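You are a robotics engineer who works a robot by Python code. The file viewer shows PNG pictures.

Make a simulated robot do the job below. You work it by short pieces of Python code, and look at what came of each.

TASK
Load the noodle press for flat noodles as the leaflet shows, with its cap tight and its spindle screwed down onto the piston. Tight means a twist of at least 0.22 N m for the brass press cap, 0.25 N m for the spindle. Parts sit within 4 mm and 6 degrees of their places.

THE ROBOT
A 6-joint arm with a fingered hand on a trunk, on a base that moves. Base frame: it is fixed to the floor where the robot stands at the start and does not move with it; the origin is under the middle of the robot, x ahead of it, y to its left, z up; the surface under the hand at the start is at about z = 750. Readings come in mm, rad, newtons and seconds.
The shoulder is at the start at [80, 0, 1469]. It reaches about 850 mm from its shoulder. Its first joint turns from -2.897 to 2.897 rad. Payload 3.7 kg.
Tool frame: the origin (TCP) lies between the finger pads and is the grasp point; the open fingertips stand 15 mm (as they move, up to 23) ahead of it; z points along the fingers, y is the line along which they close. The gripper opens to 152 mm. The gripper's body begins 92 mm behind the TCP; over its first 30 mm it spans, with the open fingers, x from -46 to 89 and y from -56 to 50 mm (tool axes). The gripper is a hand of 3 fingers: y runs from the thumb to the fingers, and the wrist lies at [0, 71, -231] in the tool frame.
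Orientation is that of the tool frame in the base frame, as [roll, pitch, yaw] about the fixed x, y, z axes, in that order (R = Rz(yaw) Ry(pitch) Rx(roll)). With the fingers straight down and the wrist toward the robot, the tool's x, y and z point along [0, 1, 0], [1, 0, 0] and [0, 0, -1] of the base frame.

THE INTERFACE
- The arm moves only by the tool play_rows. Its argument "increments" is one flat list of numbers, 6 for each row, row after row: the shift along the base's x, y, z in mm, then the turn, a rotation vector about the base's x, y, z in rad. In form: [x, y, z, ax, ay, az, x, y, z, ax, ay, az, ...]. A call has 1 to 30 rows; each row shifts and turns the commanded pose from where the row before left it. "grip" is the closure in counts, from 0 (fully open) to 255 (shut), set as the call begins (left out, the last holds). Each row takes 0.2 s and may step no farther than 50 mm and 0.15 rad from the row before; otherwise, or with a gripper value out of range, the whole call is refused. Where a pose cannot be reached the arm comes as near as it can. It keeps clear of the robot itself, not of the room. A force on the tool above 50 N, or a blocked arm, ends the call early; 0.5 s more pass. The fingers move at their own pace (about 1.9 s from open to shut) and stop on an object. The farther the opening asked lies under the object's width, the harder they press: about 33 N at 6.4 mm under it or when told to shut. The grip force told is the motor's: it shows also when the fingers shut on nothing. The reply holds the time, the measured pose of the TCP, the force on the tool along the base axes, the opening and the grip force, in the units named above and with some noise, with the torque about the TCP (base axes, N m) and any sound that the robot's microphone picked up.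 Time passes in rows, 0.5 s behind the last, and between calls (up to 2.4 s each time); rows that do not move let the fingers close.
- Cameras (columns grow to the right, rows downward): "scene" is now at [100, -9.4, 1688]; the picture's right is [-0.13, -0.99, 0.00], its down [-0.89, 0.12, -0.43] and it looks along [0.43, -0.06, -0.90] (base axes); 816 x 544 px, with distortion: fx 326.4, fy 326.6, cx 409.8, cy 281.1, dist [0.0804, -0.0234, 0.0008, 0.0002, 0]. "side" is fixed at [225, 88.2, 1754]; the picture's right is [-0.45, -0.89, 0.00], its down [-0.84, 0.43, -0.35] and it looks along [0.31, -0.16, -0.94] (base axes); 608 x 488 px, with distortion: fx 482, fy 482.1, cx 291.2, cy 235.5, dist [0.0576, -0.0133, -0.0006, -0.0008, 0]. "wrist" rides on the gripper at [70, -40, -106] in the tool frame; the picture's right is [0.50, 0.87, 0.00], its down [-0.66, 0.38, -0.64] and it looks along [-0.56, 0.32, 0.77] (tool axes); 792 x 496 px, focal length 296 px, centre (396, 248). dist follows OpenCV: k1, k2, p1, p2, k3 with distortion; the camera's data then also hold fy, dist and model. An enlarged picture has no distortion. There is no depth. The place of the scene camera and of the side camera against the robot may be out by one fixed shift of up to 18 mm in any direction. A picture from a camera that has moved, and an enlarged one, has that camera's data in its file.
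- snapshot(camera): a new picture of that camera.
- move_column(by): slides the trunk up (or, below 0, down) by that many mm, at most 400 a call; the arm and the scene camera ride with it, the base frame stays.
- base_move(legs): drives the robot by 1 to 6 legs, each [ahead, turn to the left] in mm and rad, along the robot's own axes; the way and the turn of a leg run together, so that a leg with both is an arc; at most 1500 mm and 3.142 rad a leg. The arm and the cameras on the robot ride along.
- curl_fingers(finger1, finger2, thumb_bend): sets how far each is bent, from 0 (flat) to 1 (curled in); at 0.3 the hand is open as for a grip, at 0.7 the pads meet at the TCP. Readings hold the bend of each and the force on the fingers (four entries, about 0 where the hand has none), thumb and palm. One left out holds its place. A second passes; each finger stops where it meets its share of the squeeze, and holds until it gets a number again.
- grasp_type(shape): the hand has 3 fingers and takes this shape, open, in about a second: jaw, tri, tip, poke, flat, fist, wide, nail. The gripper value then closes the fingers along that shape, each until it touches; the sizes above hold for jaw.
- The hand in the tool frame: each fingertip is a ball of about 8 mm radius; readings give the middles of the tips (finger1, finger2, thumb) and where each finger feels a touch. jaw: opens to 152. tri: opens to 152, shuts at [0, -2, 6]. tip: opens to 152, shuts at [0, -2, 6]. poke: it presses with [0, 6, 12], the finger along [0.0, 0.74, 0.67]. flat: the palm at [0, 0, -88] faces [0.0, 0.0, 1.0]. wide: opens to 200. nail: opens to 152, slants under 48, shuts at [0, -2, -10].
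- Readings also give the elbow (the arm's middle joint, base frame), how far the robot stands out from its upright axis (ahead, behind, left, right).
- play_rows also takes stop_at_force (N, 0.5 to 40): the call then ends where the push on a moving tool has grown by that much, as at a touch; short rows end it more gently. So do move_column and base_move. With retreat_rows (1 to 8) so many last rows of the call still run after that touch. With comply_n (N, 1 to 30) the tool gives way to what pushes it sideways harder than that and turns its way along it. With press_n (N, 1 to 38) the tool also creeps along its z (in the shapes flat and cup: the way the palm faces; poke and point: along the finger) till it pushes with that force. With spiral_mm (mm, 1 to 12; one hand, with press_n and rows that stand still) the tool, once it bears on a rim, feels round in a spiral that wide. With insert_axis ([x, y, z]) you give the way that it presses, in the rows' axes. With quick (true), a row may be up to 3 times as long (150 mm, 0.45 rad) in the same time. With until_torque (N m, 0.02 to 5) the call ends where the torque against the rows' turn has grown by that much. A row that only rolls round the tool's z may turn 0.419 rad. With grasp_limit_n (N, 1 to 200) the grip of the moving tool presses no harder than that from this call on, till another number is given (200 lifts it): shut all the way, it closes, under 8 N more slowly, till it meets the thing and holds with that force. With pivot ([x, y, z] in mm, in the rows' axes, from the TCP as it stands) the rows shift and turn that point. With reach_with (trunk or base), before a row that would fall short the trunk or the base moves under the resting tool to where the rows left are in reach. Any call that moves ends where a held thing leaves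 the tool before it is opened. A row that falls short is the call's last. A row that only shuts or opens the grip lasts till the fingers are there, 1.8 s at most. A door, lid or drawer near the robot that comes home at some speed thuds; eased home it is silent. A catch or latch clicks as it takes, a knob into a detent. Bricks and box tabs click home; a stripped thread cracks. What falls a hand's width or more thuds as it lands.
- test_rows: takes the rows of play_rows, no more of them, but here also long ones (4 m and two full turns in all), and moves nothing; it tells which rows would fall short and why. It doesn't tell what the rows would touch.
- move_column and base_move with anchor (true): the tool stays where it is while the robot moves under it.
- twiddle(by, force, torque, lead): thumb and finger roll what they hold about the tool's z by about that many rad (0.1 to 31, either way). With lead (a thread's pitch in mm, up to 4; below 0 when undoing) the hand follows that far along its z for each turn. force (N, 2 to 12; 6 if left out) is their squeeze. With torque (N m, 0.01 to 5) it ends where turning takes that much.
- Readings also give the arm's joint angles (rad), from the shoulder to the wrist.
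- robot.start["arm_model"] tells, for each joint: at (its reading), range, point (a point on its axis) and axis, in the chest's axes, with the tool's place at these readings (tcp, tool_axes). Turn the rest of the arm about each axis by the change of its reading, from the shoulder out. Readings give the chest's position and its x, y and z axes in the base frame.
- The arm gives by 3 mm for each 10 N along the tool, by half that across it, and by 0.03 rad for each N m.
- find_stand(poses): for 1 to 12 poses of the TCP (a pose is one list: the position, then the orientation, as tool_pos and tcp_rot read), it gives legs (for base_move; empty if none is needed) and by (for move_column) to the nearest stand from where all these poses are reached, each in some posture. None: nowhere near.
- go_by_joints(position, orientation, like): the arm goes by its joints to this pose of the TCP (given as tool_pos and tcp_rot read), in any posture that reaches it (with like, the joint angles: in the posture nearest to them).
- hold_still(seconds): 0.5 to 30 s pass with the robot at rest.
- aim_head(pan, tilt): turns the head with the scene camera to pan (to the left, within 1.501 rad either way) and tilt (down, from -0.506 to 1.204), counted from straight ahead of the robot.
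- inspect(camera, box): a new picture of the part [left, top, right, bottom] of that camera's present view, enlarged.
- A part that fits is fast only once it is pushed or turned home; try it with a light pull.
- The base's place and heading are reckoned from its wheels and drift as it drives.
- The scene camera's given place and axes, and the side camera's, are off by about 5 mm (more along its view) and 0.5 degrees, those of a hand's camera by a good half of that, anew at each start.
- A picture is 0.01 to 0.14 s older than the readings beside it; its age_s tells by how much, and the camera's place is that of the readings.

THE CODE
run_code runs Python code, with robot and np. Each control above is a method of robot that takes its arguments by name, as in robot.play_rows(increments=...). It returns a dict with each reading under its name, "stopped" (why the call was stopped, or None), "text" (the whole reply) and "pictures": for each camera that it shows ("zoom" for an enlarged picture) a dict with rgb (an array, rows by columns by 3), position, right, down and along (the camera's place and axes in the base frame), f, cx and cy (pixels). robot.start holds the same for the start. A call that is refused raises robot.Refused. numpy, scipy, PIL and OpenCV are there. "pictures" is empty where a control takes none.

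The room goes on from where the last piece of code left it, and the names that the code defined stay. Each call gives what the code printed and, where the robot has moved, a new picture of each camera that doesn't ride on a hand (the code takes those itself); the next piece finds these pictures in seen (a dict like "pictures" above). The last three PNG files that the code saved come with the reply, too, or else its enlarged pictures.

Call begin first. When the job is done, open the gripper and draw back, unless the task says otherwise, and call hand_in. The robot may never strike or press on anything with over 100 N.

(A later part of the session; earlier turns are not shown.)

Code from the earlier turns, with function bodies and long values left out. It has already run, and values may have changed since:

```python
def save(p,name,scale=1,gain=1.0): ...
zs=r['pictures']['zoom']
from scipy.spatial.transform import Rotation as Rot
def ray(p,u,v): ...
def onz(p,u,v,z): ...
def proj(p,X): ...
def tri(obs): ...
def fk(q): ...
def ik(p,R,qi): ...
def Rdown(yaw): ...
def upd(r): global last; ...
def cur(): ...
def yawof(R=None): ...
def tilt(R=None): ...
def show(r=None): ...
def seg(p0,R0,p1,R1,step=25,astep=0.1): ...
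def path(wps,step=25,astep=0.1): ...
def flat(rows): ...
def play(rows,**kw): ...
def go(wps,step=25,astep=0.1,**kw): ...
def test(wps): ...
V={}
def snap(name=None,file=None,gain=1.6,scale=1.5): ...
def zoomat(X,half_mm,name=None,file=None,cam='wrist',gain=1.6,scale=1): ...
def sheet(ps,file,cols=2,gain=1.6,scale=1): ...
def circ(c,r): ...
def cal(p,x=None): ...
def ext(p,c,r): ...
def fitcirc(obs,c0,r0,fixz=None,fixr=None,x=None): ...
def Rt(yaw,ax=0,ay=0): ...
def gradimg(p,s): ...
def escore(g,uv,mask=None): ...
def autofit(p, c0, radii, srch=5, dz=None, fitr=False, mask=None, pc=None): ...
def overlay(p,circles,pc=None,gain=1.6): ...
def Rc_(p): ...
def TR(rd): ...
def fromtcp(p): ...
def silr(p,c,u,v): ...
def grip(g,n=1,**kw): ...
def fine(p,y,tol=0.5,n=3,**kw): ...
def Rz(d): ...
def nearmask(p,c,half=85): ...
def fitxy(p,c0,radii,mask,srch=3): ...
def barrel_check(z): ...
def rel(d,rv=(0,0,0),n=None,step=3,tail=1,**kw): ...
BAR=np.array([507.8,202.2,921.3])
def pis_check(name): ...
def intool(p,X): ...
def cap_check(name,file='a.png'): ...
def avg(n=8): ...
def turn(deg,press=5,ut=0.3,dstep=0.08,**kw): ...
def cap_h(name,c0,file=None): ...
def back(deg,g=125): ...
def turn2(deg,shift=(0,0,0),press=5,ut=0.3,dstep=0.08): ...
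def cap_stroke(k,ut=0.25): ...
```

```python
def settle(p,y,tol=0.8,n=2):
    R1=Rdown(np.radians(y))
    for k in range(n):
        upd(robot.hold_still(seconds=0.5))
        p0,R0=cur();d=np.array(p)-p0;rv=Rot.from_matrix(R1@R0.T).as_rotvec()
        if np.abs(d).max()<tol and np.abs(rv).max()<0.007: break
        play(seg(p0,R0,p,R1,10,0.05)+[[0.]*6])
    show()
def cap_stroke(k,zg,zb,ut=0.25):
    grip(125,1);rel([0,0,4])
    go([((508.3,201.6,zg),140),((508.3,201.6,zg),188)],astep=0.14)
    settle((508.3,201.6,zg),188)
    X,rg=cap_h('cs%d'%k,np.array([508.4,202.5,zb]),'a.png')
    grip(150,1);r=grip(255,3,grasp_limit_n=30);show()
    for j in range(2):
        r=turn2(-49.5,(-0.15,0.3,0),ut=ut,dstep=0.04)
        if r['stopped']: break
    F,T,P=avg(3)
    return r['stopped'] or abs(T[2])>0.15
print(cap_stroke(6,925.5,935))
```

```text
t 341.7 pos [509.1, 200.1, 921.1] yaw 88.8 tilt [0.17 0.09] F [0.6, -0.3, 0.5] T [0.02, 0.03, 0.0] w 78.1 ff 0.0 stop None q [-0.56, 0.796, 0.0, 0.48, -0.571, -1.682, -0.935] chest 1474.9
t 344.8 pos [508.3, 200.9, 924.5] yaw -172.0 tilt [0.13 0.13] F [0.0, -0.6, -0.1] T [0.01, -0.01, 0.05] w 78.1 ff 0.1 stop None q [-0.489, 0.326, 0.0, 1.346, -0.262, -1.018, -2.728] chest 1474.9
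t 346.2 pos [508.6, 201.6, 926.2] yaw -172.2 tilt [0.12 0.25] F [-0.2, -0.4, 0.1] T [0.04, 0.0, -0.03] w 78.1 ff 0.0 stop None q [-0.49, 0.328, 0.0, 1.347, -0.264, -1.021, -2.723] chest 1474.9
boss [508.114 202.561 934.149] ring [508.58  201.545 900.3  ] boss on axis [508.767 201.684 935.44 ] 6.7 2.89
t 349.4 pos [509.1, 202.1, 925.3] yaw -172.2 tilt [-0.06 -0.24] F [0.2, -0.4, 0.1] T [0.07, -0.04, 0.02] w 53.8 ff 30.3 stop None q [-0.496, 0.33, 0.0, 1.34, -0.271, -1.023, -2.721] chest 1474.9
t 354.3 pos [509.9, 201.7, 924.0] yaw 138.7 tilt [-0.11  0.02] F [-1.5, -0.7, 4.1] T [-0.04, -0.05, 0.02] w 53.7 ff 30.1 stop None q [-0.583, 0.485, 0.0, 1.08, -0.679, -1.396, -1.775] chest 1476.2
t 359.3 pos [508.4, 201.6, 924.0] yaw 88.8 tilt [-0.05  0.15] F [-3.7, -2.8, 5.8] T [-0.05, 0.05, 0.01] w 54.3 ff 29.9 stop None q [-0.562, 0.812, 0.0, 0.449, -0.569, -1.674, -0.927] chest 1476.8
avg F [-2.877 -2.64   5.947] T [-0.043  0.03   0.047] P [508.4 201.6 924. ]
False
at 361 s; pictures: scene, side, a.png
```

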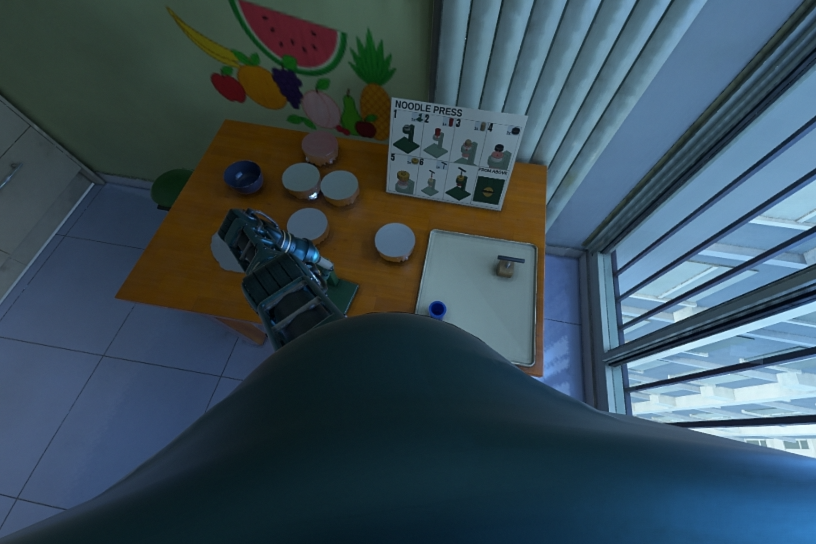

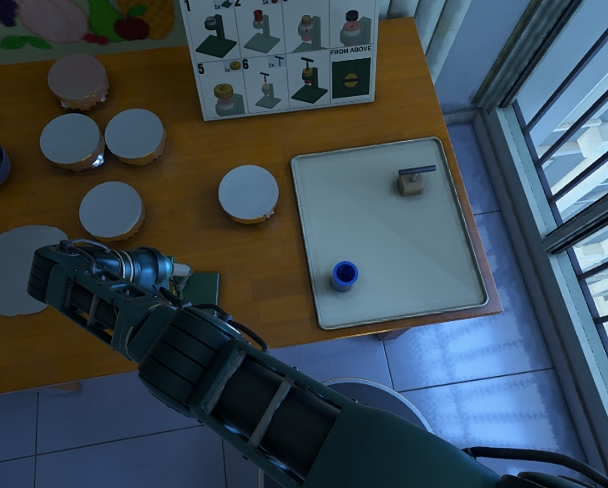

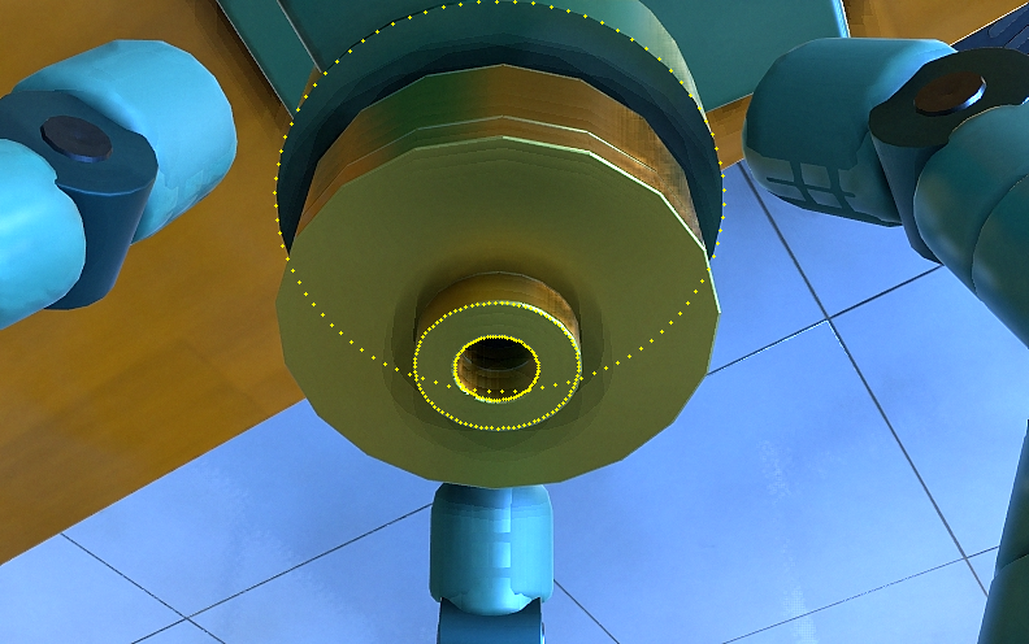

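```python
print(cap_stroke(7,924.5,934))
```

```text
t 363.8 pos [508.9, 201.2, 923.0] yaw 88.8 tilt [-0.05  0.15] F [0.2, 0.8, -0.7] T [0.02, -0.04, -0.04] w 77.8 ff 0.0 stop None q [-0.565, 0.798, 0.0, 0.482, -0.569, -1.689, -0.935] chest 1476.3
t 366.9 pos [507.6, 203.3, 926.2] yaw -171.8 tilt [-0.05  0.11] F [0.8, -0.2, 0.4] T [-0.01, -0.03, 0.0] w 77.8 ff 0.1 stop None q [-0.494, 0.328, 0.0, 1.344, -0.262, -1.018, -2.728] chest 1476.3
t 369.1 pos [508.2, 201.7, 924.6] yaw -171.9 tilt [-0.11 -0.3 ] F [0.6, 1.7, -0.6] T [0.01, 0.02, -0.03] w 77.8 ff 0.1 stop None q [-0.496, 0.33, 0.0, 1.337, -0.269, -1.018, -2.724] chest 1476.3
boss [509.946 201.937 936.4  ] ring [509.114 202.904 900.3  ] boss on axis [509.175 202.951 934.883] 7.16 2.97
t 372.3 pos [509.6, 202.8, 924.4] yaw -171.9 tilt [-0.15 -0.43] F [2.0, -0.3, 0.8] T [0.02, 0.06, 0.01] w 52.9 ff 30.0 stop None q [-0.496, 0.33, 0.0, 1.337, -0.269, -1.019, -2.726] chest 1475.2
t 377.2 pos [509.7, 200.8, 923.1] yaw 138.5 tilt [ 0.08 -0.3 ] F [1.2, -4.1, 5.3] T [-0.02, 0.11, 0.07] w 53.3 ff 30.1 stop None q [-0.588, 0.485, 0.0, 1.072, -0.689, -1.395, -1.763] chest 1477.0
t 382.1 pos [509.2, 200.4, 922.6] yaw 89.1 tilt [-0.47 -0.43] F [-2.5, -2.9, 4.8] T [0.07, -0.03, 0.02] w 53.4 ff 30.2 stop None q [-0.564, 0.845, 0.0, 0.37, -0.569, -1.642, -0.908] chest 1477.0
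avg F [-1.86  -2.777  4.13 ] T [0.02  0.027 0.033] P [509.2 201.1 921.4]
False
at 384 s; pictures: scene, side, a.png
```

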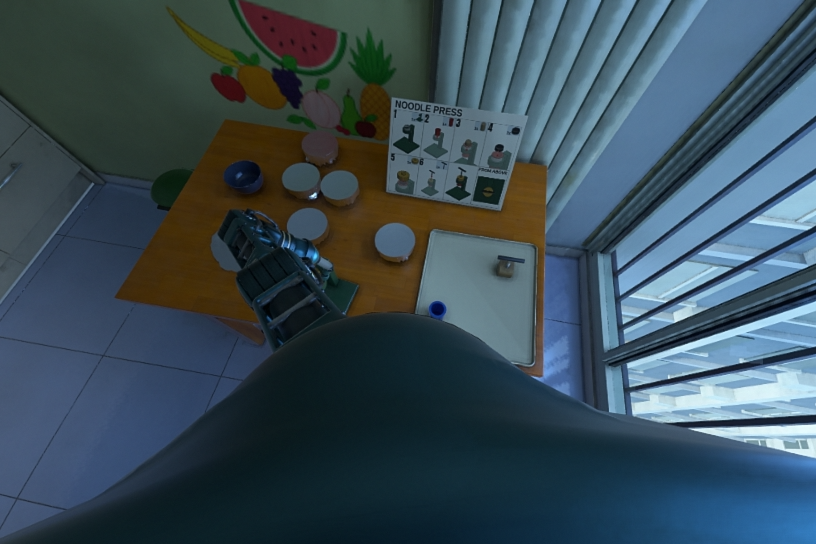

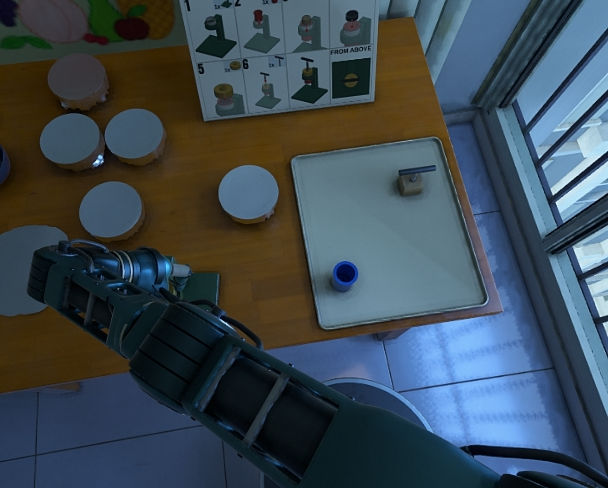

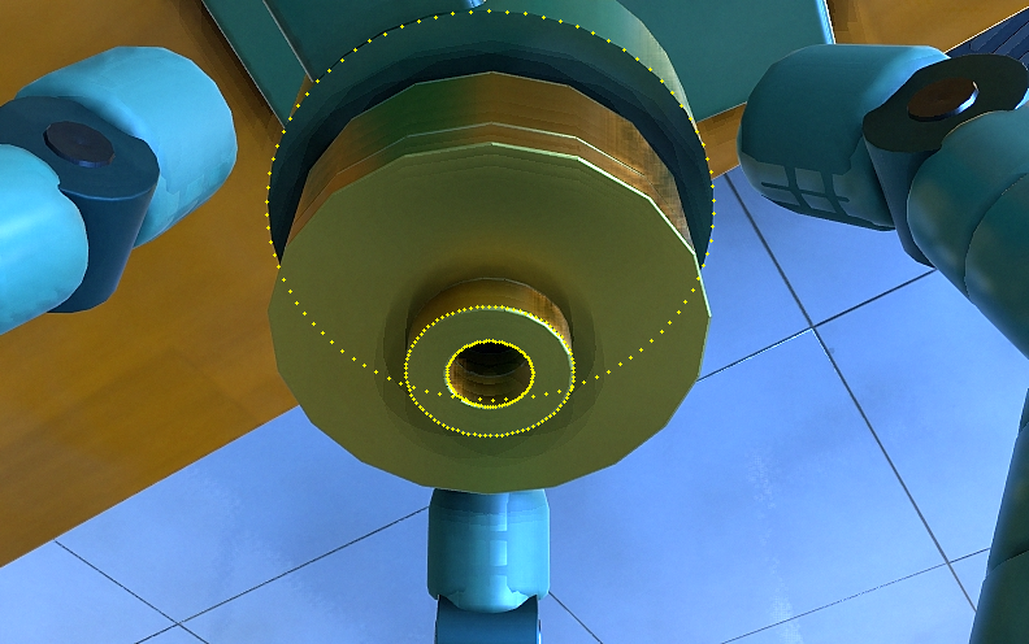

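```python
print(cap_stroke(8,924,933.5))
```

```text
t 386.9 pos [507.8, 203.2, 921.0] yaw 89.2 tilt [-0.58 -0.31] F [0.6, 0.3, 0.2] T [0.0, 0.02, 0.01] w 77.8 ff 0.1 stop None q [-0.567, 0.833, 0.0, 0.398, -0.567, -1.656, -0.916] chest 1474.9
t 389.9 pos [510.7, 201.1, 923.8] yaw -171.9 tilt [-0.32  0.36] F [-0.7, -1.3, 0.3] T [0.03, -0.02, -0.01] w 77.8 ff 0.0 stop None q [-0.483, 0.332, 0.0, 1.337, -0.248, -1.018, -2.737] chest 1474.9
t 391.9 pos [508.0, 202.3, 925.7] yaw -172.2 tilt [ 0.11 -0.1 ] F [0.4, -0.3, 0.2] T [0.0, 0.03, -0.01] w 77.8 ff 0.0 stop None q [-0.496, 0.325, 0.0, 1.351, -0.269, -1.025, -2.721] chest 1474.9
boss [509.363 201.707 936.754] ring [508.309 203.119 900.3  ] boss on axis [508.325 203.131 934.605] 7.64 3.17
t 394.9 pos [507.8, 202.0, 925.0] yaw -172.2 tilt [ 0.11 -0.1 ] F [0.1, -2.2, 0.2] T [-0.01, -0.02, -0.03] w 53.8 ff 30.1 stop None q [-0.496, 0.323, 0.0, 1.347, -0.271, -1.021, -2.719] chest 1474.9
t 399.8 pos [507.3, 202.0, 923.7] yaw 138.6 tilt [-0.07 -0.39] F [-1.8, -2.9, 4.9] T [0.0, -0.01, 0.03] w 53.7 ff 30.0 stop None q [-0.59, 0.487, 0.0, 1.075, -0.688, -1.401, -1.766] chest 1477.1
t 404.7 pos [507.5, 202.2, 923.3] yaw 89.2 tilt [0.12 0.09] F [-0.8, -1.3, 4.5] T [-0.13, 0.01, 0.03] w 53.9 ff 30.1 stop None q [-0.567, 0.801, 0.0, 0.473, -0.571, -1.682, -0.935] chest 1475.0
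avg F [-1.75 -1.32  4.56] T [-0.127  0.01   0.017] P [507.5 202.2 923.3]
False
at 406 s; pictures: scene, side, a.png
```

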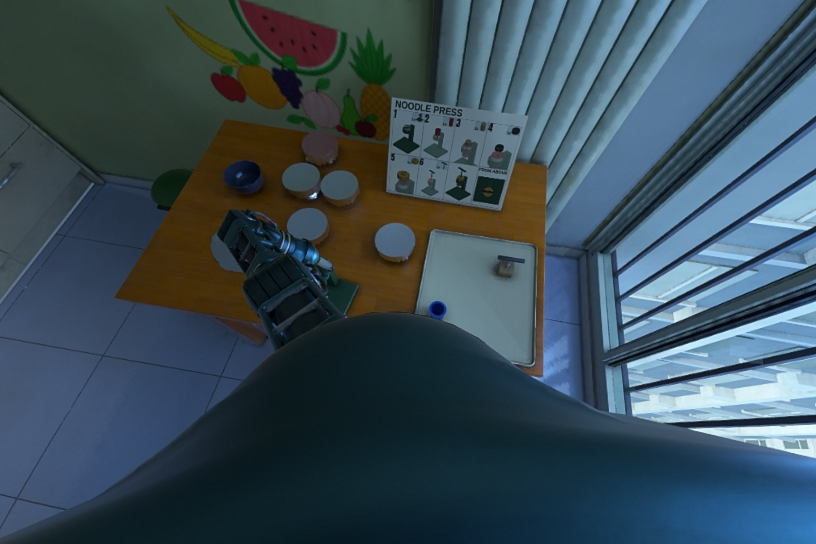

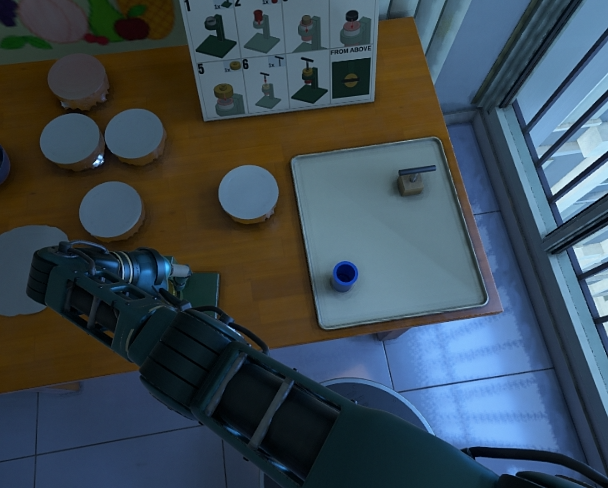

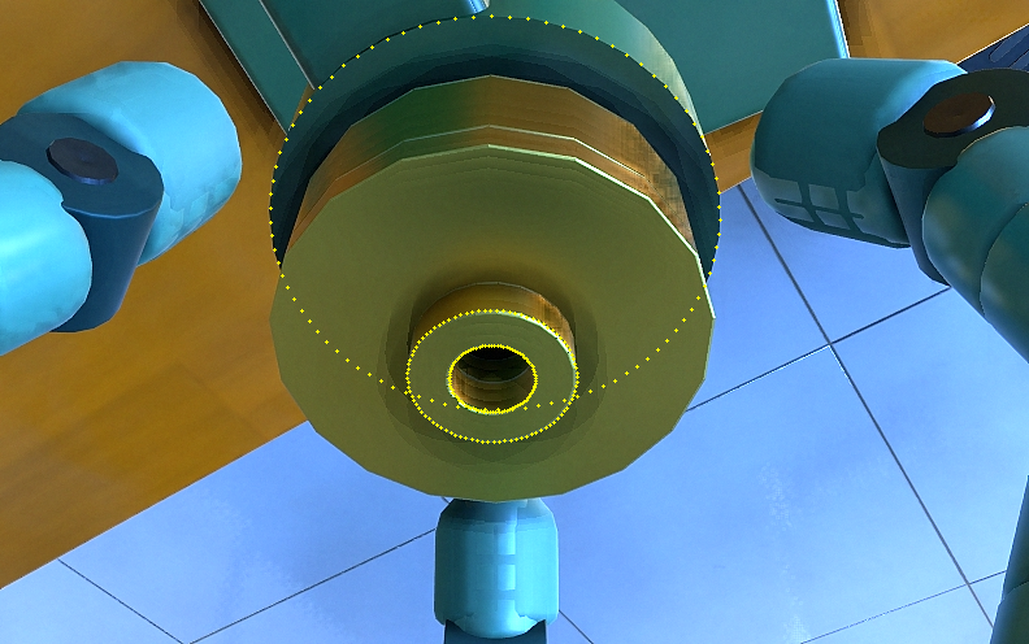

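```python
c0=np.array([508.4,202.5,922])
E=[zoomat(c0,48)]
grip(125,1);E.append(zoomat(c0,48));rel([0,0,2])
go([((508.3,201.6,924),140)],astep=0.14);settle((508.3,201.6,924),140)
E.append(zoomat(c0,48))
grip(150,1);r=grip(255,3,grasp_limit_n=30);show();E.append(zoomat(c0,48))
turn2(-11,ut=0.25,dstep=0.04);E.append(zoomat(c0,48))
turn2(-22,ut=0.25,dstep=0.04);E.append(zoomat(c0,48))
sheet(E,'a.png',gain=2)
```

```text
t 409.6 pos [507.9, 201.9, 922.0] yaw 89.2 tilt [-0.   -0.09] F [-1.1, 0.2, -0.2] T [0.01, 0.02, 0.03] w 78.1 ff 0.0 stop None q [-0.567, 0.806, 0.0, 0.457, -0.572, -1.677, -0.93] chest 1476.9
t 411.3 pos [508.7, 202.7, 925.0] yaw 139.8 tilt [-0.19 -0.37] F [-0.4, 0.2, 0.6] T [-0.01, -0.02, 0.03] w 78.2 ff 0.1 stop None q [-0.586, 0.48, 0.0, 1.093, -0.681, -1.396, -1.792] chest 1476.9
t 412.8 pos [507.7, 201.9, 923.3] yaw 139.9 tilt [-0.    0.23] F [-0.2, 0.2, 0.4] T [-0.02, -0.02, 0.0] w 78.2 ff 0.0 stop None q [-0.581, 0.469, 0.0, 1.107, -0.674, -1.388, -1.798] chest 1476.9
t 415.7 pos [508.2, 202.1, 922.5] yaw 140.1 tilt [-0.    0.23] F [0.5, 2.0, 0.0] T [-0.01, -0.01, 0.02] w 53.8 ff 29.9 stop None q [-0.581, 0.469, 0.0, 1.105, -0.674, -1.386, -1.799] chest 1476.2
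t 417.1 pos [507.3, 200.8, 921.9] yaw 129.2 tilt [0.34 0.4 ] F [0.1, 1.9, 5.8] T [-0.03, 0.06, 0.01] w 54.1 ff 29.6 stop None q [-0.586, 0.52, 0.0, 1.012, -0.696, -1.471, -1.614] chest 1477.6
t 419.4 pos [507.4, 200.7, 921.7] yaw 107.6 tilt [0.28 0.25] F [-1.9, 1.8, 3.9] T [-0.06, 0.02, 0.0] w 54.1 ff 30.1 stop None q [-0.581, 0.642, 0.0, 0.785, -0.667, -1.63, -1.265] chest 1477.6
at 419 s; pictures: scene, side, a.png
```

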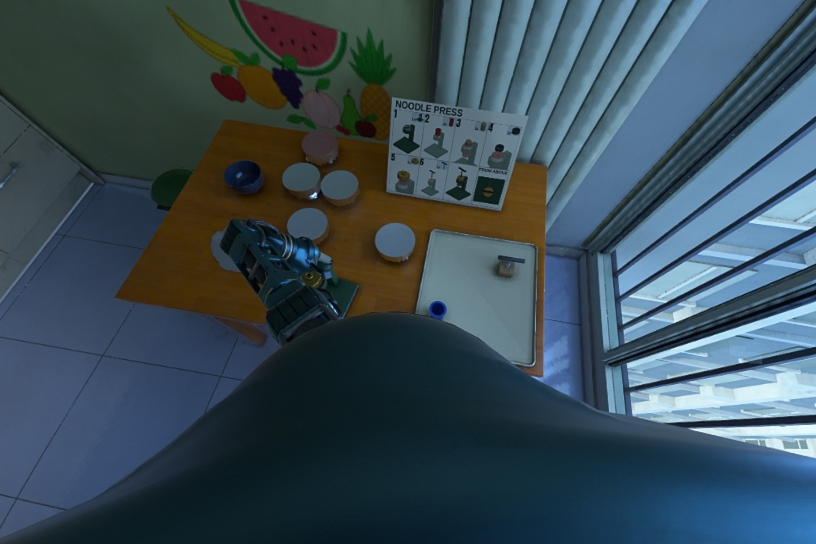

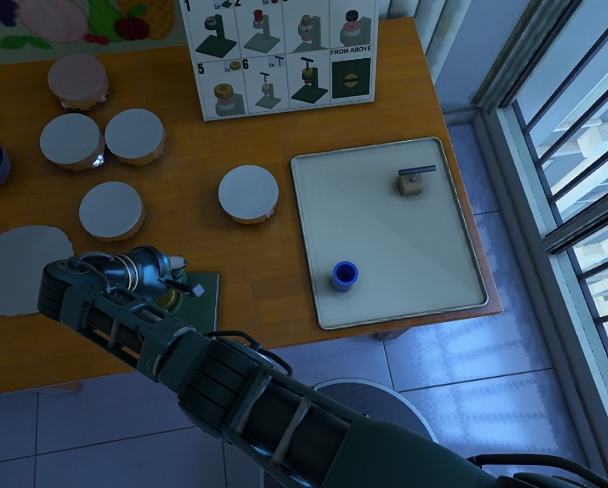

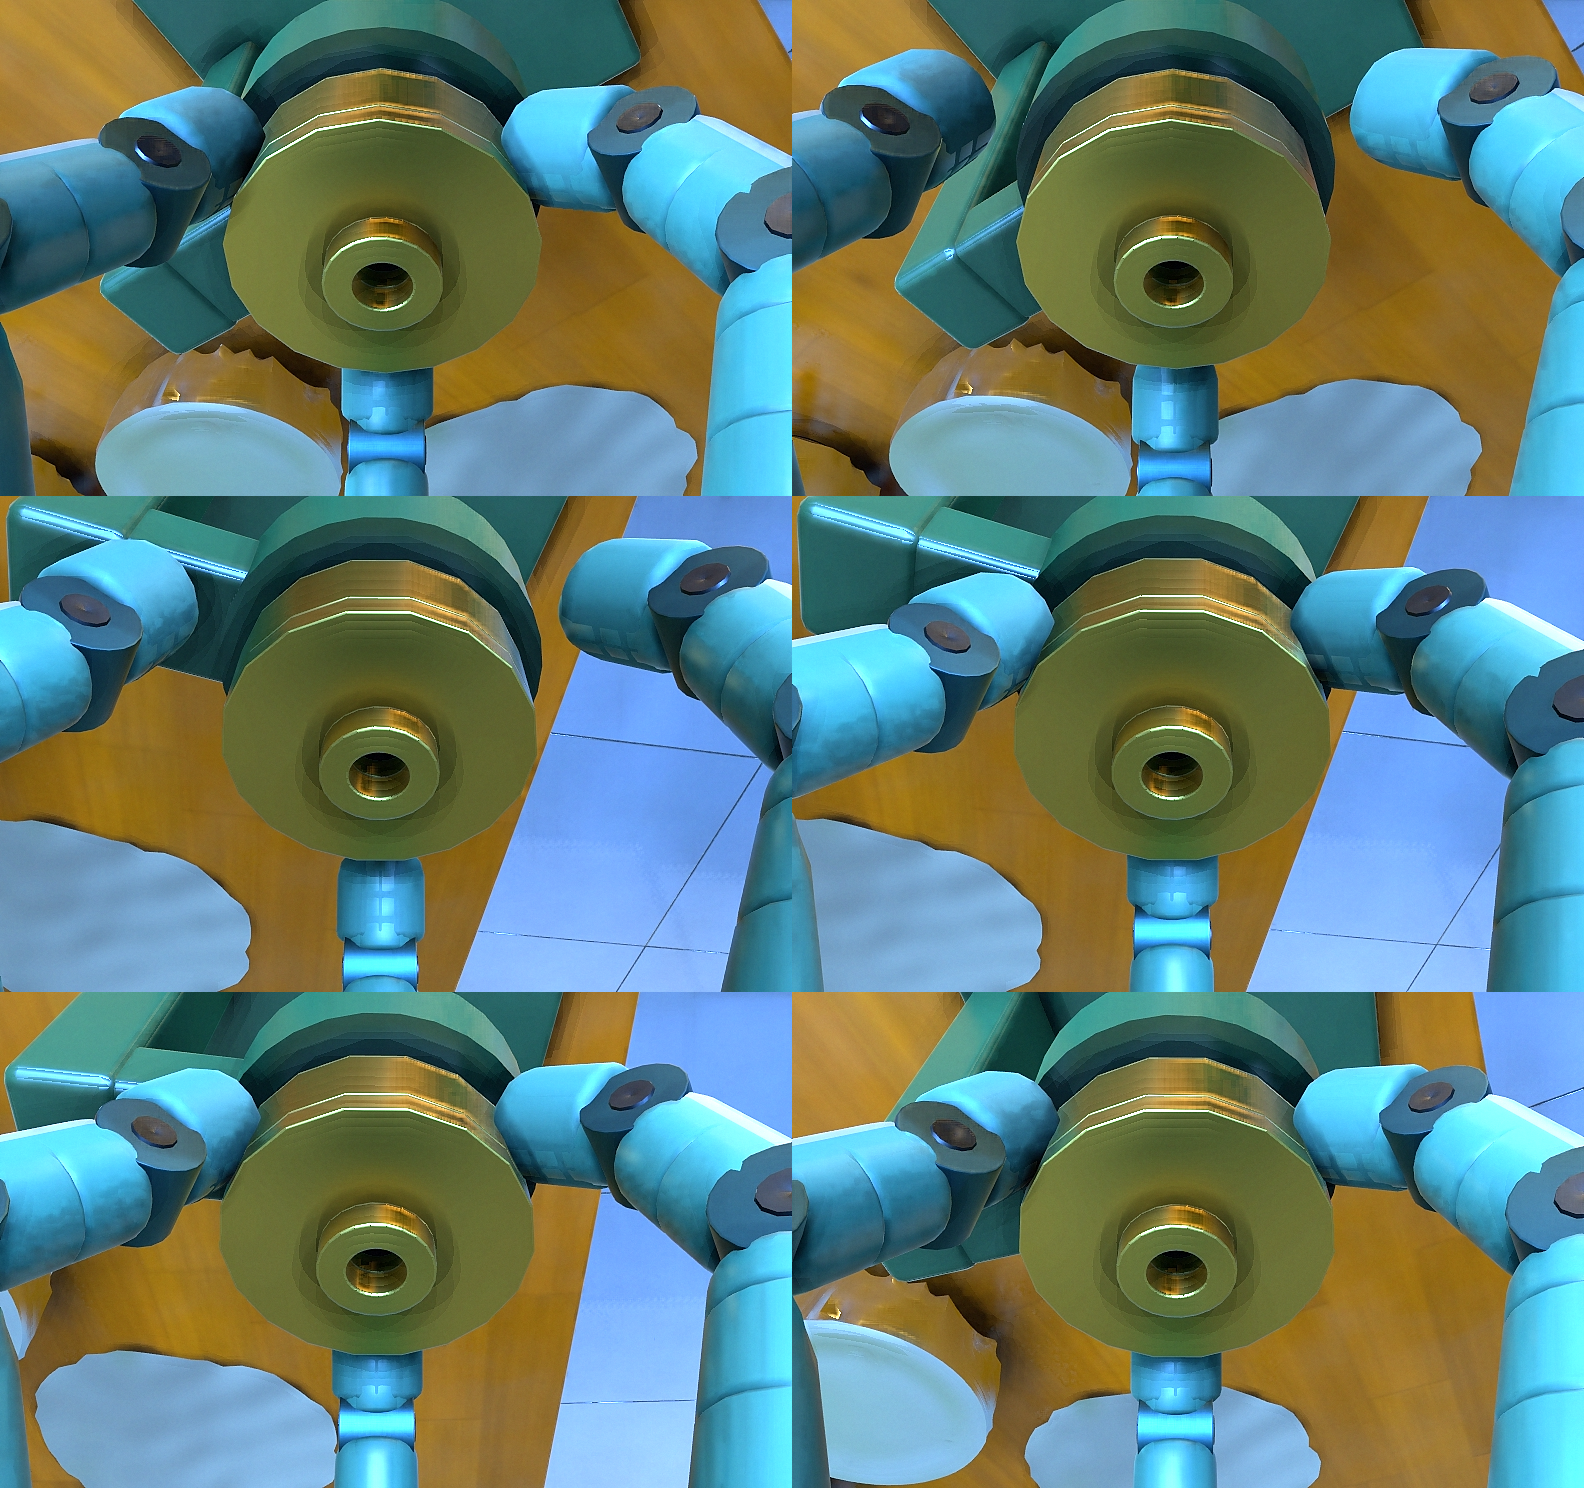

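```python
def cap_h2(z,zb):
    c,s=autofit(z,np.array([508.4,202.5,zb]),[(10.8,0),(5.5,0)],srch=2.5)
    g=BAR-[0,0,21]
    rg,s3=fitxy(z,g,[(35,0)],nearmask(z,BAR,32),srch=3)
    o=cal(z)['position'];d=c-o;h=d[:2]/np.linalg.norm(d[:2]);t=((rg-o)[:2]@h)/np.linalg.norm(d[:2]);X=o+d*t
    return X,s,s3
for k,zb in (('c9',941),('c10',940),('c11',940),('cs3',938.5),('cs4',937.5),('cs5',936.5),('cs6',935.5),('cs7',935),('cs8',934.5)): print(k,cap_h2(V[k],zb))
for z in E: print(cap_h2(z,934))
```

```text
c9 (array([508.569, 201.896, 940.158]), np.float64(7.663209319129482), np.float64(2.673077668902998))
c10 (array([508.216, 202.621, 939.103]), np.float64(8.013340979604864), np.float64(3.6953714618093727))
c11 (array([509.094, 202.814, 939.598]), np.float64(7.941899578370269), np.float64(1.8491990144618027))
cs3 (array([508.468, 202.629, 938.444]), np.float64(7.193988863526864), np.float64(2.4711913837646087))
cs4 (array([508.643, 202.973, 937.205]), np.float64(7.311653281888334), np.float64(2.8415056679942863))
cs5 (array([508.237, 202.414, 937.755]), np.float64(7.1646629765718455), np.float64(2.8938936418137056))
cs6 (array([508.783, 201.665, 935.473]), np.float64(6.698439019734192), np.float64(2.5574594167287303))
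cs7 (array([509.347, 203.057, 935.287]), np.float64(6.801264155103936), np.float64(2.685079479450023))
cs8 (array([508.494, 203.237, 934.998]), np.float64(7.2598893624461684), np.float64(2.897564168251239))
(array([509.183, 202.845, 933.817]), np.float64(8.122633565851945), np.float64(3.879794864027387))
(array([509.112, 202.762, 933.206]), np.float64(7.7638749018451385), np.float64(3.7543206614430225))
(array([508.952, 201.783, 933.273]), np.float64(7.568638663431478), np.float64(3.975880988243423))
(array([508.596, 201.77 , 933.942]), np.float64(7.877161142696283), np.float64(4.1173297576521275))
(array([509.366, 201.599, 933.666]), np.float64(7.8743995350094345), np.float64(4.243019002283267))
(array([508.19 , 202.587, 933.038]), np.float64(7.931999564082215), np.float64(4.233653406632085))
at 419 s; pictures: none, as the robot has not moved
```

```python
def cap_stroke(k,zg,zb,ut=0.25):
    grip(125,1);rel([0,0,3])
    go([((508.0,202,zg),140),((508.0,202,zg),188)],astep=0.14)
    settle((508.0,202,zg),188)
    z=zoomat(np.array([508.4,202.5,zb-13]),48,'cs%d'%k);print('height',cap_h2(z,zb));save(z,'a.png',1,2)
    grip(150,1);r=grip(255,3,grasp_limit_n=30);show()
    for j in range(2):
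        r=turn2(-46,(-0.15,0.1,0),ut=ut,dstep=0.04)
        if r['stopped']: break
    F,T,P=avg(3)
    return r['stopped'] or abs(T[2])>0.15
for k,zg,zb in ((9,923.5,933),(10,923,932.3)):
    s=cap_stroke(k,zg,zb);print(s)
    if s: break
```

```text
t 422.5 pos [508.0, 200.0, 921.3] yaw 107.5 tilt [0.1  0.25] F [0.7, 0.1, 0.5] T [-0.03, 0.02, -0.04] w 77.8 ff 0.1 stop None q [-0.583, 0.641, 0.0, 0.787, -0.665, -1.632, -1.264] chest 1475.8
t 425.1 pos [509.1, 203.5, 922.1] yaw -172.3 tilt [ 0.14 -0.33] F [1.2, -0.4, -0.1] T [-0.03, 0.04, -0.03] w 77.9 ff 0.0 stop None q [-0.499, 0.33, 0.0, 1.332, -0.281, -1.016, -2.709] chest 1475.8
t 427.3 pos [508.7, 200.4, 923.4] yaw -171.8 tilt [-0.05  0.11] F [-0.3, -0.5, -0.4] T [-0.01, -0.01, 0.03] w 77.9 ff 0.0 stop None q [-0.489, 0.326, 0.0, 1.342, -0.257, -1.016, -2.733] chest 1475.8
height (array([508.418, 201.779, 933.126]), np.float64(7.712623897826234), np.float64(2.84707896671213))
t 429.9 pos [508.9, 201.5, 923.8] yaw -171.8 tilt [-0.05  0.11] F [0.5, 0.7, -0.8] T [0.03, 0.03, 0.04] w 54.6 ff 29.9 stop None q [-0.489, 0.325, 0.0, 1.342, -0.257, -1.012, -2.735] chest 1475.8
t 434.6 pos [507.1, 201.2, 922.0] yaw 142.2 tilt [ 0.23 -0.04] F [-1.9, -3.4, 5.7] T [-0.03, -0.01, 0.0] w 54.8 ff 30.1 stop None q [-0.583, 0.463, 0.0, 1.11, -0.674, -1.361, -1.827] chest 1476.7
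t 439.3 pos [508.2, 201.4, 922.8] yaw 95.9 tilt [-0.04 -0.21] F [-4.6, -2.4, 7.1] T [0.01, -0.01, 0.06] w 54.8 ff 29.9 stop None q [-0.576, 0.747, 0.0, 0.576, -0.616, -1.67, -1.052] chest 1476.8
avg F [-3.823 -2.82   6.393] T [-0.01 -0.02  0.08] P [508.1 201.4 922.8]
False
t 443.2 pos [508.6, 201.4, 921.8] yaw 96.0 tilt [0.1  0.16] F [-0.4, -1.1, 0.4] T [-0.02, 0.0, 0.0] w 78.6 ff 0.1 stop None q [-0.571, 0.728, 0.0, 0.625, -0.613, -1.684, -1.07] chest 1477.2
t 446.1 pos [506.6, 202.8, 923.4] yaw -171.9 tilt [-0.01 -0.17] F [-0.3, -0.4, 0.1] T [-0.03, -0.02, 0.01] w 78.6 ff 0.0 stop None q [-0.496, 0.326, 0.0, 1.342, -0.269, -1.019, -2.723] chest 1477.2
t 448.1 pos [508.8, 202.4, 924.2] yaw -172.0 tilt [-0.01 -0.17] F [-0.3, -0.2, 0.1] T [0.01, -0.01, 0.01] w 78.6 ff 0.1 stop None q [-0.494, 0.328, 0.0, 1.34, -0.269, -1.019, -2.721] chest 1477.2
height (array([509.864, 202.312, 932.831]), np.float64(7.69095818865941), np.float64(2.779206422245595))
t 451.4 pos [508.4, 200.9, 923.3] yaw -172.0 tilt [-0.14 -0.08] F [2.5, -0.9, 0.5] T [-0.03, -0.04, 0.05] w 53.9 ff 29.8 stop None q [-0.494, 0.326, 0.0, 1.342, -0.267, -1.019, -2.723] chest 1477.6
t 453.7 pos [508.5, 200.9, 922.8] yaw 176.0 tilt [ 0.26 -0.08] F [-0.6, -3.4, 0.2] T [-0.05, 0.04, 0.1] w 53.8 ff 29.8 stop stopped in row 7: the torque grew by the amount asked; the commanded pose is now the measured one q [-0.527, 0.347, 0.0, 1.304, -0.426, -1.08, -2.454] chest 1477.0
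    ['stopped in row 7: the torque grew by the amount asked; the commanded pose is now the measured one']
avg F [-0.4   -2.993  0.337] T [-0.033  0.057  0.113] P [508.467 200.9   922.8  ]
stopped in row 7: the torque grew by the amount asked; the commanded pose is now the measured one
at 455 s; pictures: scene, side, a.png
```

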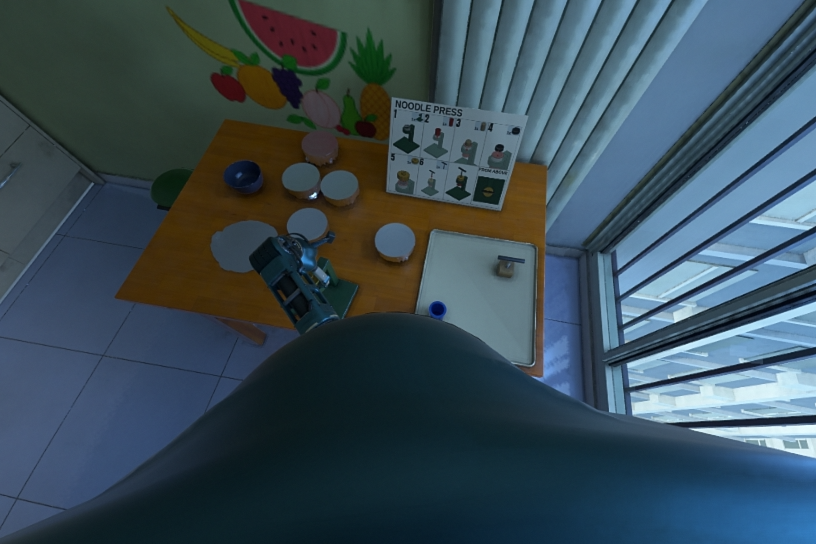

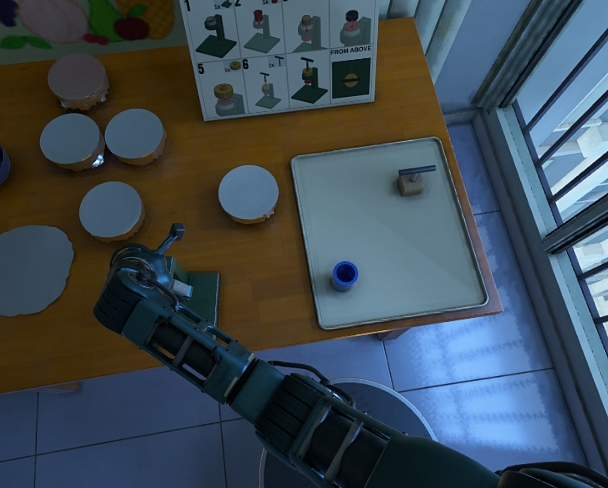

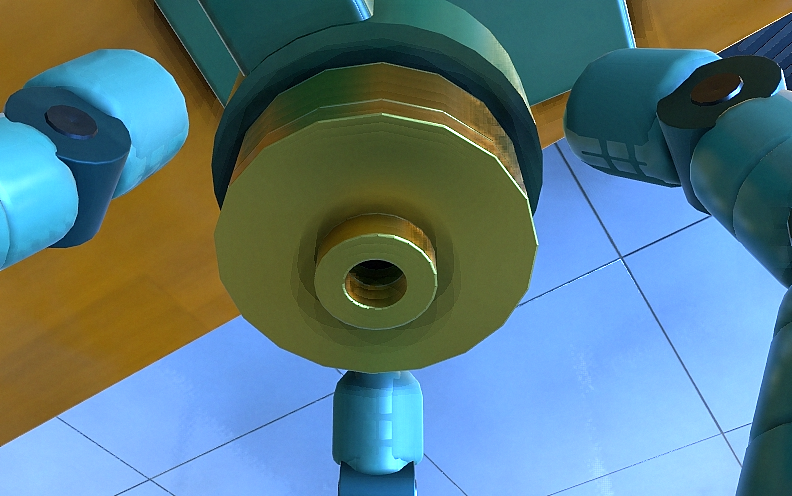

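```python
def standpic():
    r=robot.inspect(camera='side',box=[125,255,230,355]);return r['pictures']['zoom']
sp0=standpic()
upd(robot.play_rows(increments=[0.]*18,press_n=10));show()
for k in range(14):
    r=turn2(-1.5,press=10,ut=0,dstep=0.015)
    F,T,P=avg(3)
    if T[2]>0.36: break
sp1=standpic();sheet([sp0,sp1],'a.png',gain=2)
```

```text
t 456.1 pos [507.6, 202.7, 922.5] yaw 175.9 tilt [ 0.55 -0.04] F [-2.1, -3.0, 10.0] T [-0.02, 0.08, 0.1] w 54.0 ff 30.0 stop None q [-0.527, 0.351, 0.0, 1.292, -0.431, -1.072, -2.447] chest 1475.1
t 456.9 pos [507.8, 202.8, 922.3] yaw 174.9 tilt [ 0.26 -0.02] F [-1.6, -3.5, 11.1] T [-0.03, 0.11, 0.28] w 54.1 ff 29.6 stop None q [-0.529, 0.356, 0.0, 1.283, -0.44, -1.079, -2.426] chest 1475.1
avg F [-2.25  -1.94   9.293] T [-0.033  0.103  0.277] P [507.767 202.7   922.4  ]
t 459.0 pos [507.8, 202.8, 922.3] yaw 173.7 tilt [ 0.61 -0.01] F [-3.8, -2.0, 10.6] T [-0.08, 0.14, 0.34] w 54.1 ff 29.6 stop None q [-0.532, 0.354, 0.0, 1.285, -0.456, -1.084, -2.4] chest 1476.2
avg F [-2.023 -2.377  9.177] T [-0.057  0.063  0.387] P [507.8 202.8 922.4]
at 461 s; pictures: scene, side, a.png
```

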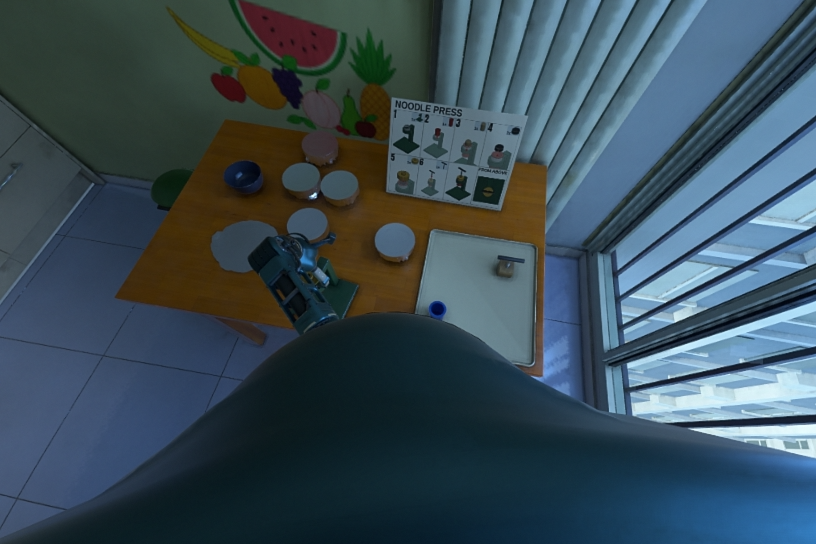

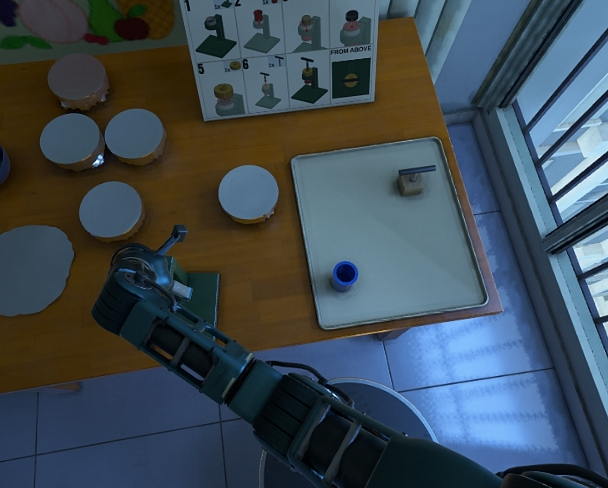

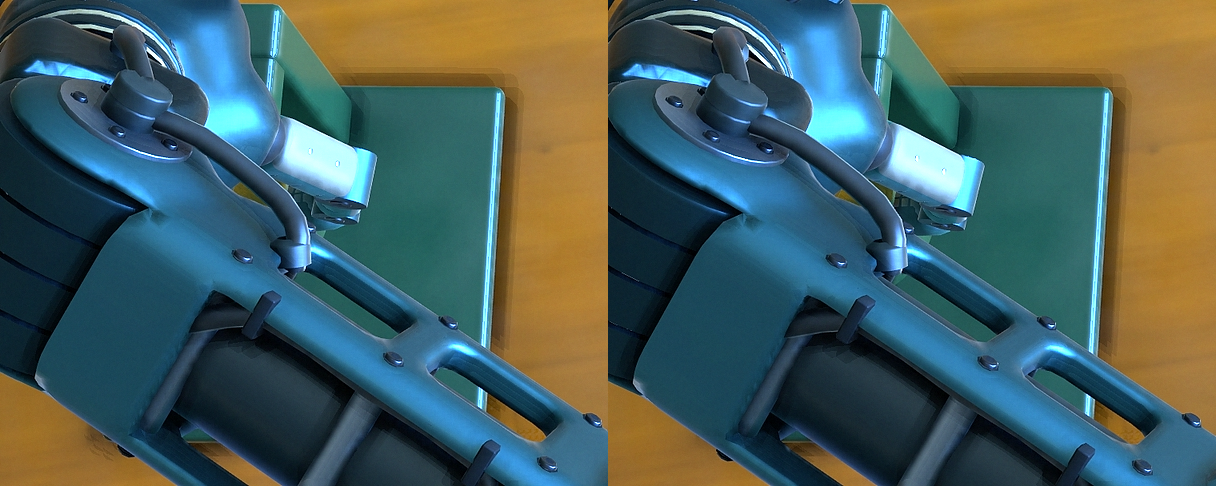

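```python
r=turn2(-1.0,press=10,ut=0,dstep=0.01);F,T,P=avg(5)
grip(125,2);show()
rel([0,0,30],step=5)
upd(robot.hold_still(seconds=0.5))
z=zoomat(np.array([508.4,202.5,920]),48,'ct');print('height',cap_h2(z,932.5))
save(z,'a.png',1.4,2)
```

```text
t 461.2 pos [507.8, 202.8, 922.4] yaw 172.3 tilt [0.67 0.02] F [-2.2, -1.3, 9.3] T [-0.03, 0.17, 0.37] w 54.1 ff 29.7 stop None q [-0.534, 0.358, 0.0, 1.279, -0.469, -1.094, -2.374] chest 1476.2
avg F [-2.144 -2.04   9.276] T [-0.068  0.104  0.382] P [507.8  202.8  922.38]
t 467.1 pos [508.5, 200.9, 922.2] yaw 171.9 tilt [ 0.41 -0.18] F [-1.4, 0.3, -0.2] T [-0.04, -0.01, -0.01] w 77.7 ff 0.0 stop None q [-0.536, 0.356, 0.0, 1.286, -0.475, -1.107, -2.365] chest 1476.1
t 468.7 pos [508.9, 201.8, 947.0] yaw 171.9 tilt [ 0.43 -0.06] F [0.2, 1.3, 0.7] T [0.01, -0.03, -0.01] w 77.7 ff 0.1 stop None q [-0.536, 0.358, 0.0, 1.375, -0.457, -1.189, -2.41] chest 1476.1
height (array([509.385, 201.645, 932.409]), np.float64(8.271529324575575), np.float64(3.1619952615622298))
at 469 s; pictures: scene, side, a.png
```

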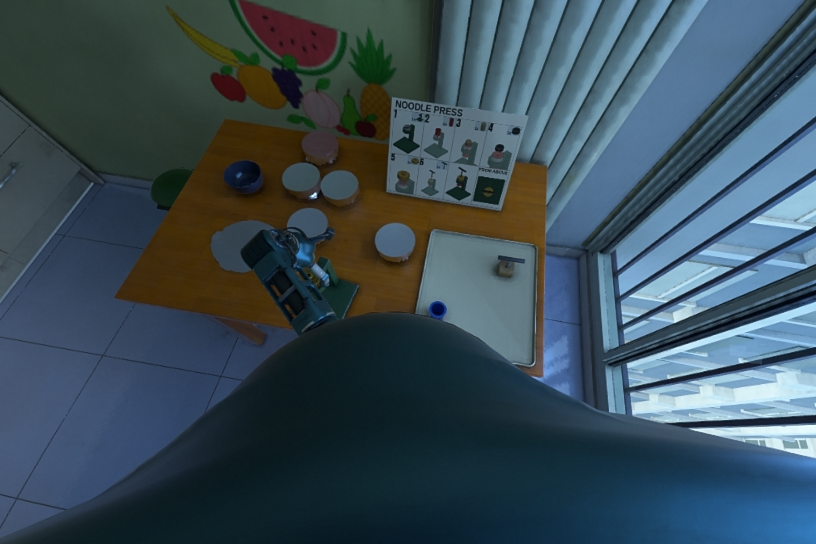

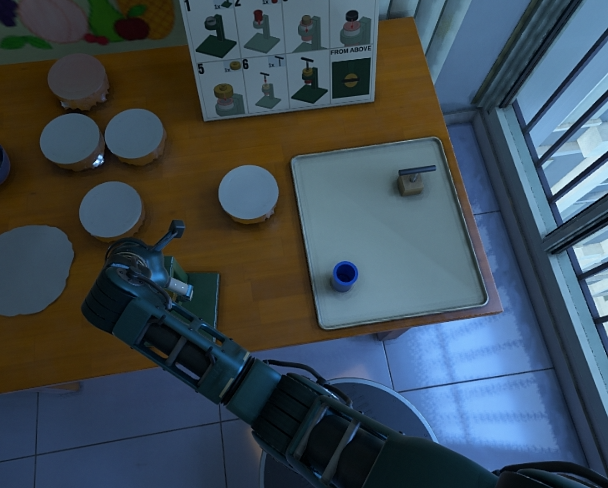

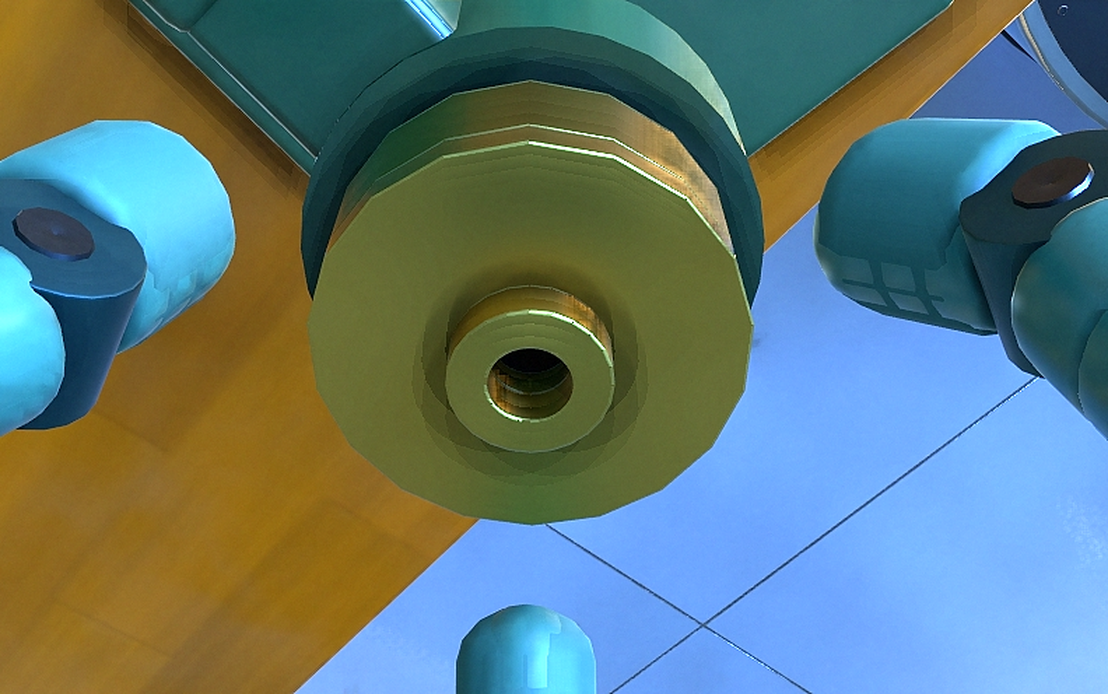

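```python
BOSS=np.array([508.6,202.2,932.4])
grip(70,1)
go([((508,202,1000),160)],step=20)
go([((500,0,1030),120),((520,-370,1040),95)],step=35)
r=robot.inspect(camera='side',box=[120,245,235,355]); zs2=r['pictures']['zoom']
sheet([zs,zs2],'b.png',gain=2)
show(upd(robot.move_column(by=-170)))
SP=np.array([538.4,-381.9,833.5])
go([((510,-375,872),70)],step=15);upd(robot.hold_still(seconds=0.5));zoomat(SP-[0,0,15],55,'sp3')
go([((548,-385,872),120)],step=15);upd(robot.hold_still(seconds=0.5));zoomat(SP-[0,0,15],55,'sp4')
go([((542,-383,865),101)],step=15);upd(robot.hold_still(seconds=0.5));zoomat(SP-[0,0,15],55,'sp5')
sheet([V[k] for k in ('sp3','sp4','sp5')],'a.png',gain=1.5)
```

```text
t 471.5 pos [507.2, 201.2, 1000.3] yaw 159.9 tilt [0.11 0.39] F [0.7, 0.0, -0.9] T [-0.02, 0.01, 0.0] w 106.6 ff 0.0 stop None q [-0.559, 0.408, 0.0, 1.501, -0.534, -1.45, -2.29] chest 1476.1
t 475.6 pos [520.4, -366.5, 1038.9] yaw 95.3 tilt [-0.46  0.05] F [-0.2, -0.5, -0.2] T [0.02, 0.0, 0.0] w 106.7 ff 0.1 stop None q [0.597, 0.777, 0.0, 0.972, -0.546, -1.309, -2.238] chest 1476.1
t 477.9 pos [521.1, -366.7, 867.6] yaw 95.3 tilt [-0.52  0.04] F [0.1, 0.0, -0.6] T [-0.02, -0.01, 0.0] w 106.7 ff 0.0 stop None q [0.597, 0.775, 0.0, 0.977, -0.546, -1.311, -2.239] chest 1306.3
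t 479.4 pos [509.8, -376.2, 873.2] yaw 70.0 tilt [ 0.28 -0.07] F [-1.2, 0.3, -1.1] T [0.0, -0.02, 0.01] w 106.7 ff 0.1 stop None q [0.599, 0.874, 0.0, 0.785, -0.675, -1.478, -1.815] chest 1307.1
t 482.0 pos [548.7, -385.0, 873.3] yaw 119.9 tilt [ 0.13 -0.23] F [-0.4, -0.7, 0.2] T [-0.03, -0.02, 0.01] w 106.7 ff 0.0 stop None q [0.641, 0.833, 0.0, 0.867, -0.297, -1.059, -2.676] chest 1307.1
t 483.8 pos [541.7, -383.9, 864.4] yaw 100.8 tilt [-0.05 -0.04] F [0.4, -0.5, 0.4] T [-0.02, -0.02, 0.01] w 106.7 ff 0.0 stop None q [0.613, 0.876, 0.0, 0.747, -0.515, -1.138, -2.267] chest 1307.1
at 484 s; pictures: scene, side, b.png, a.png
```

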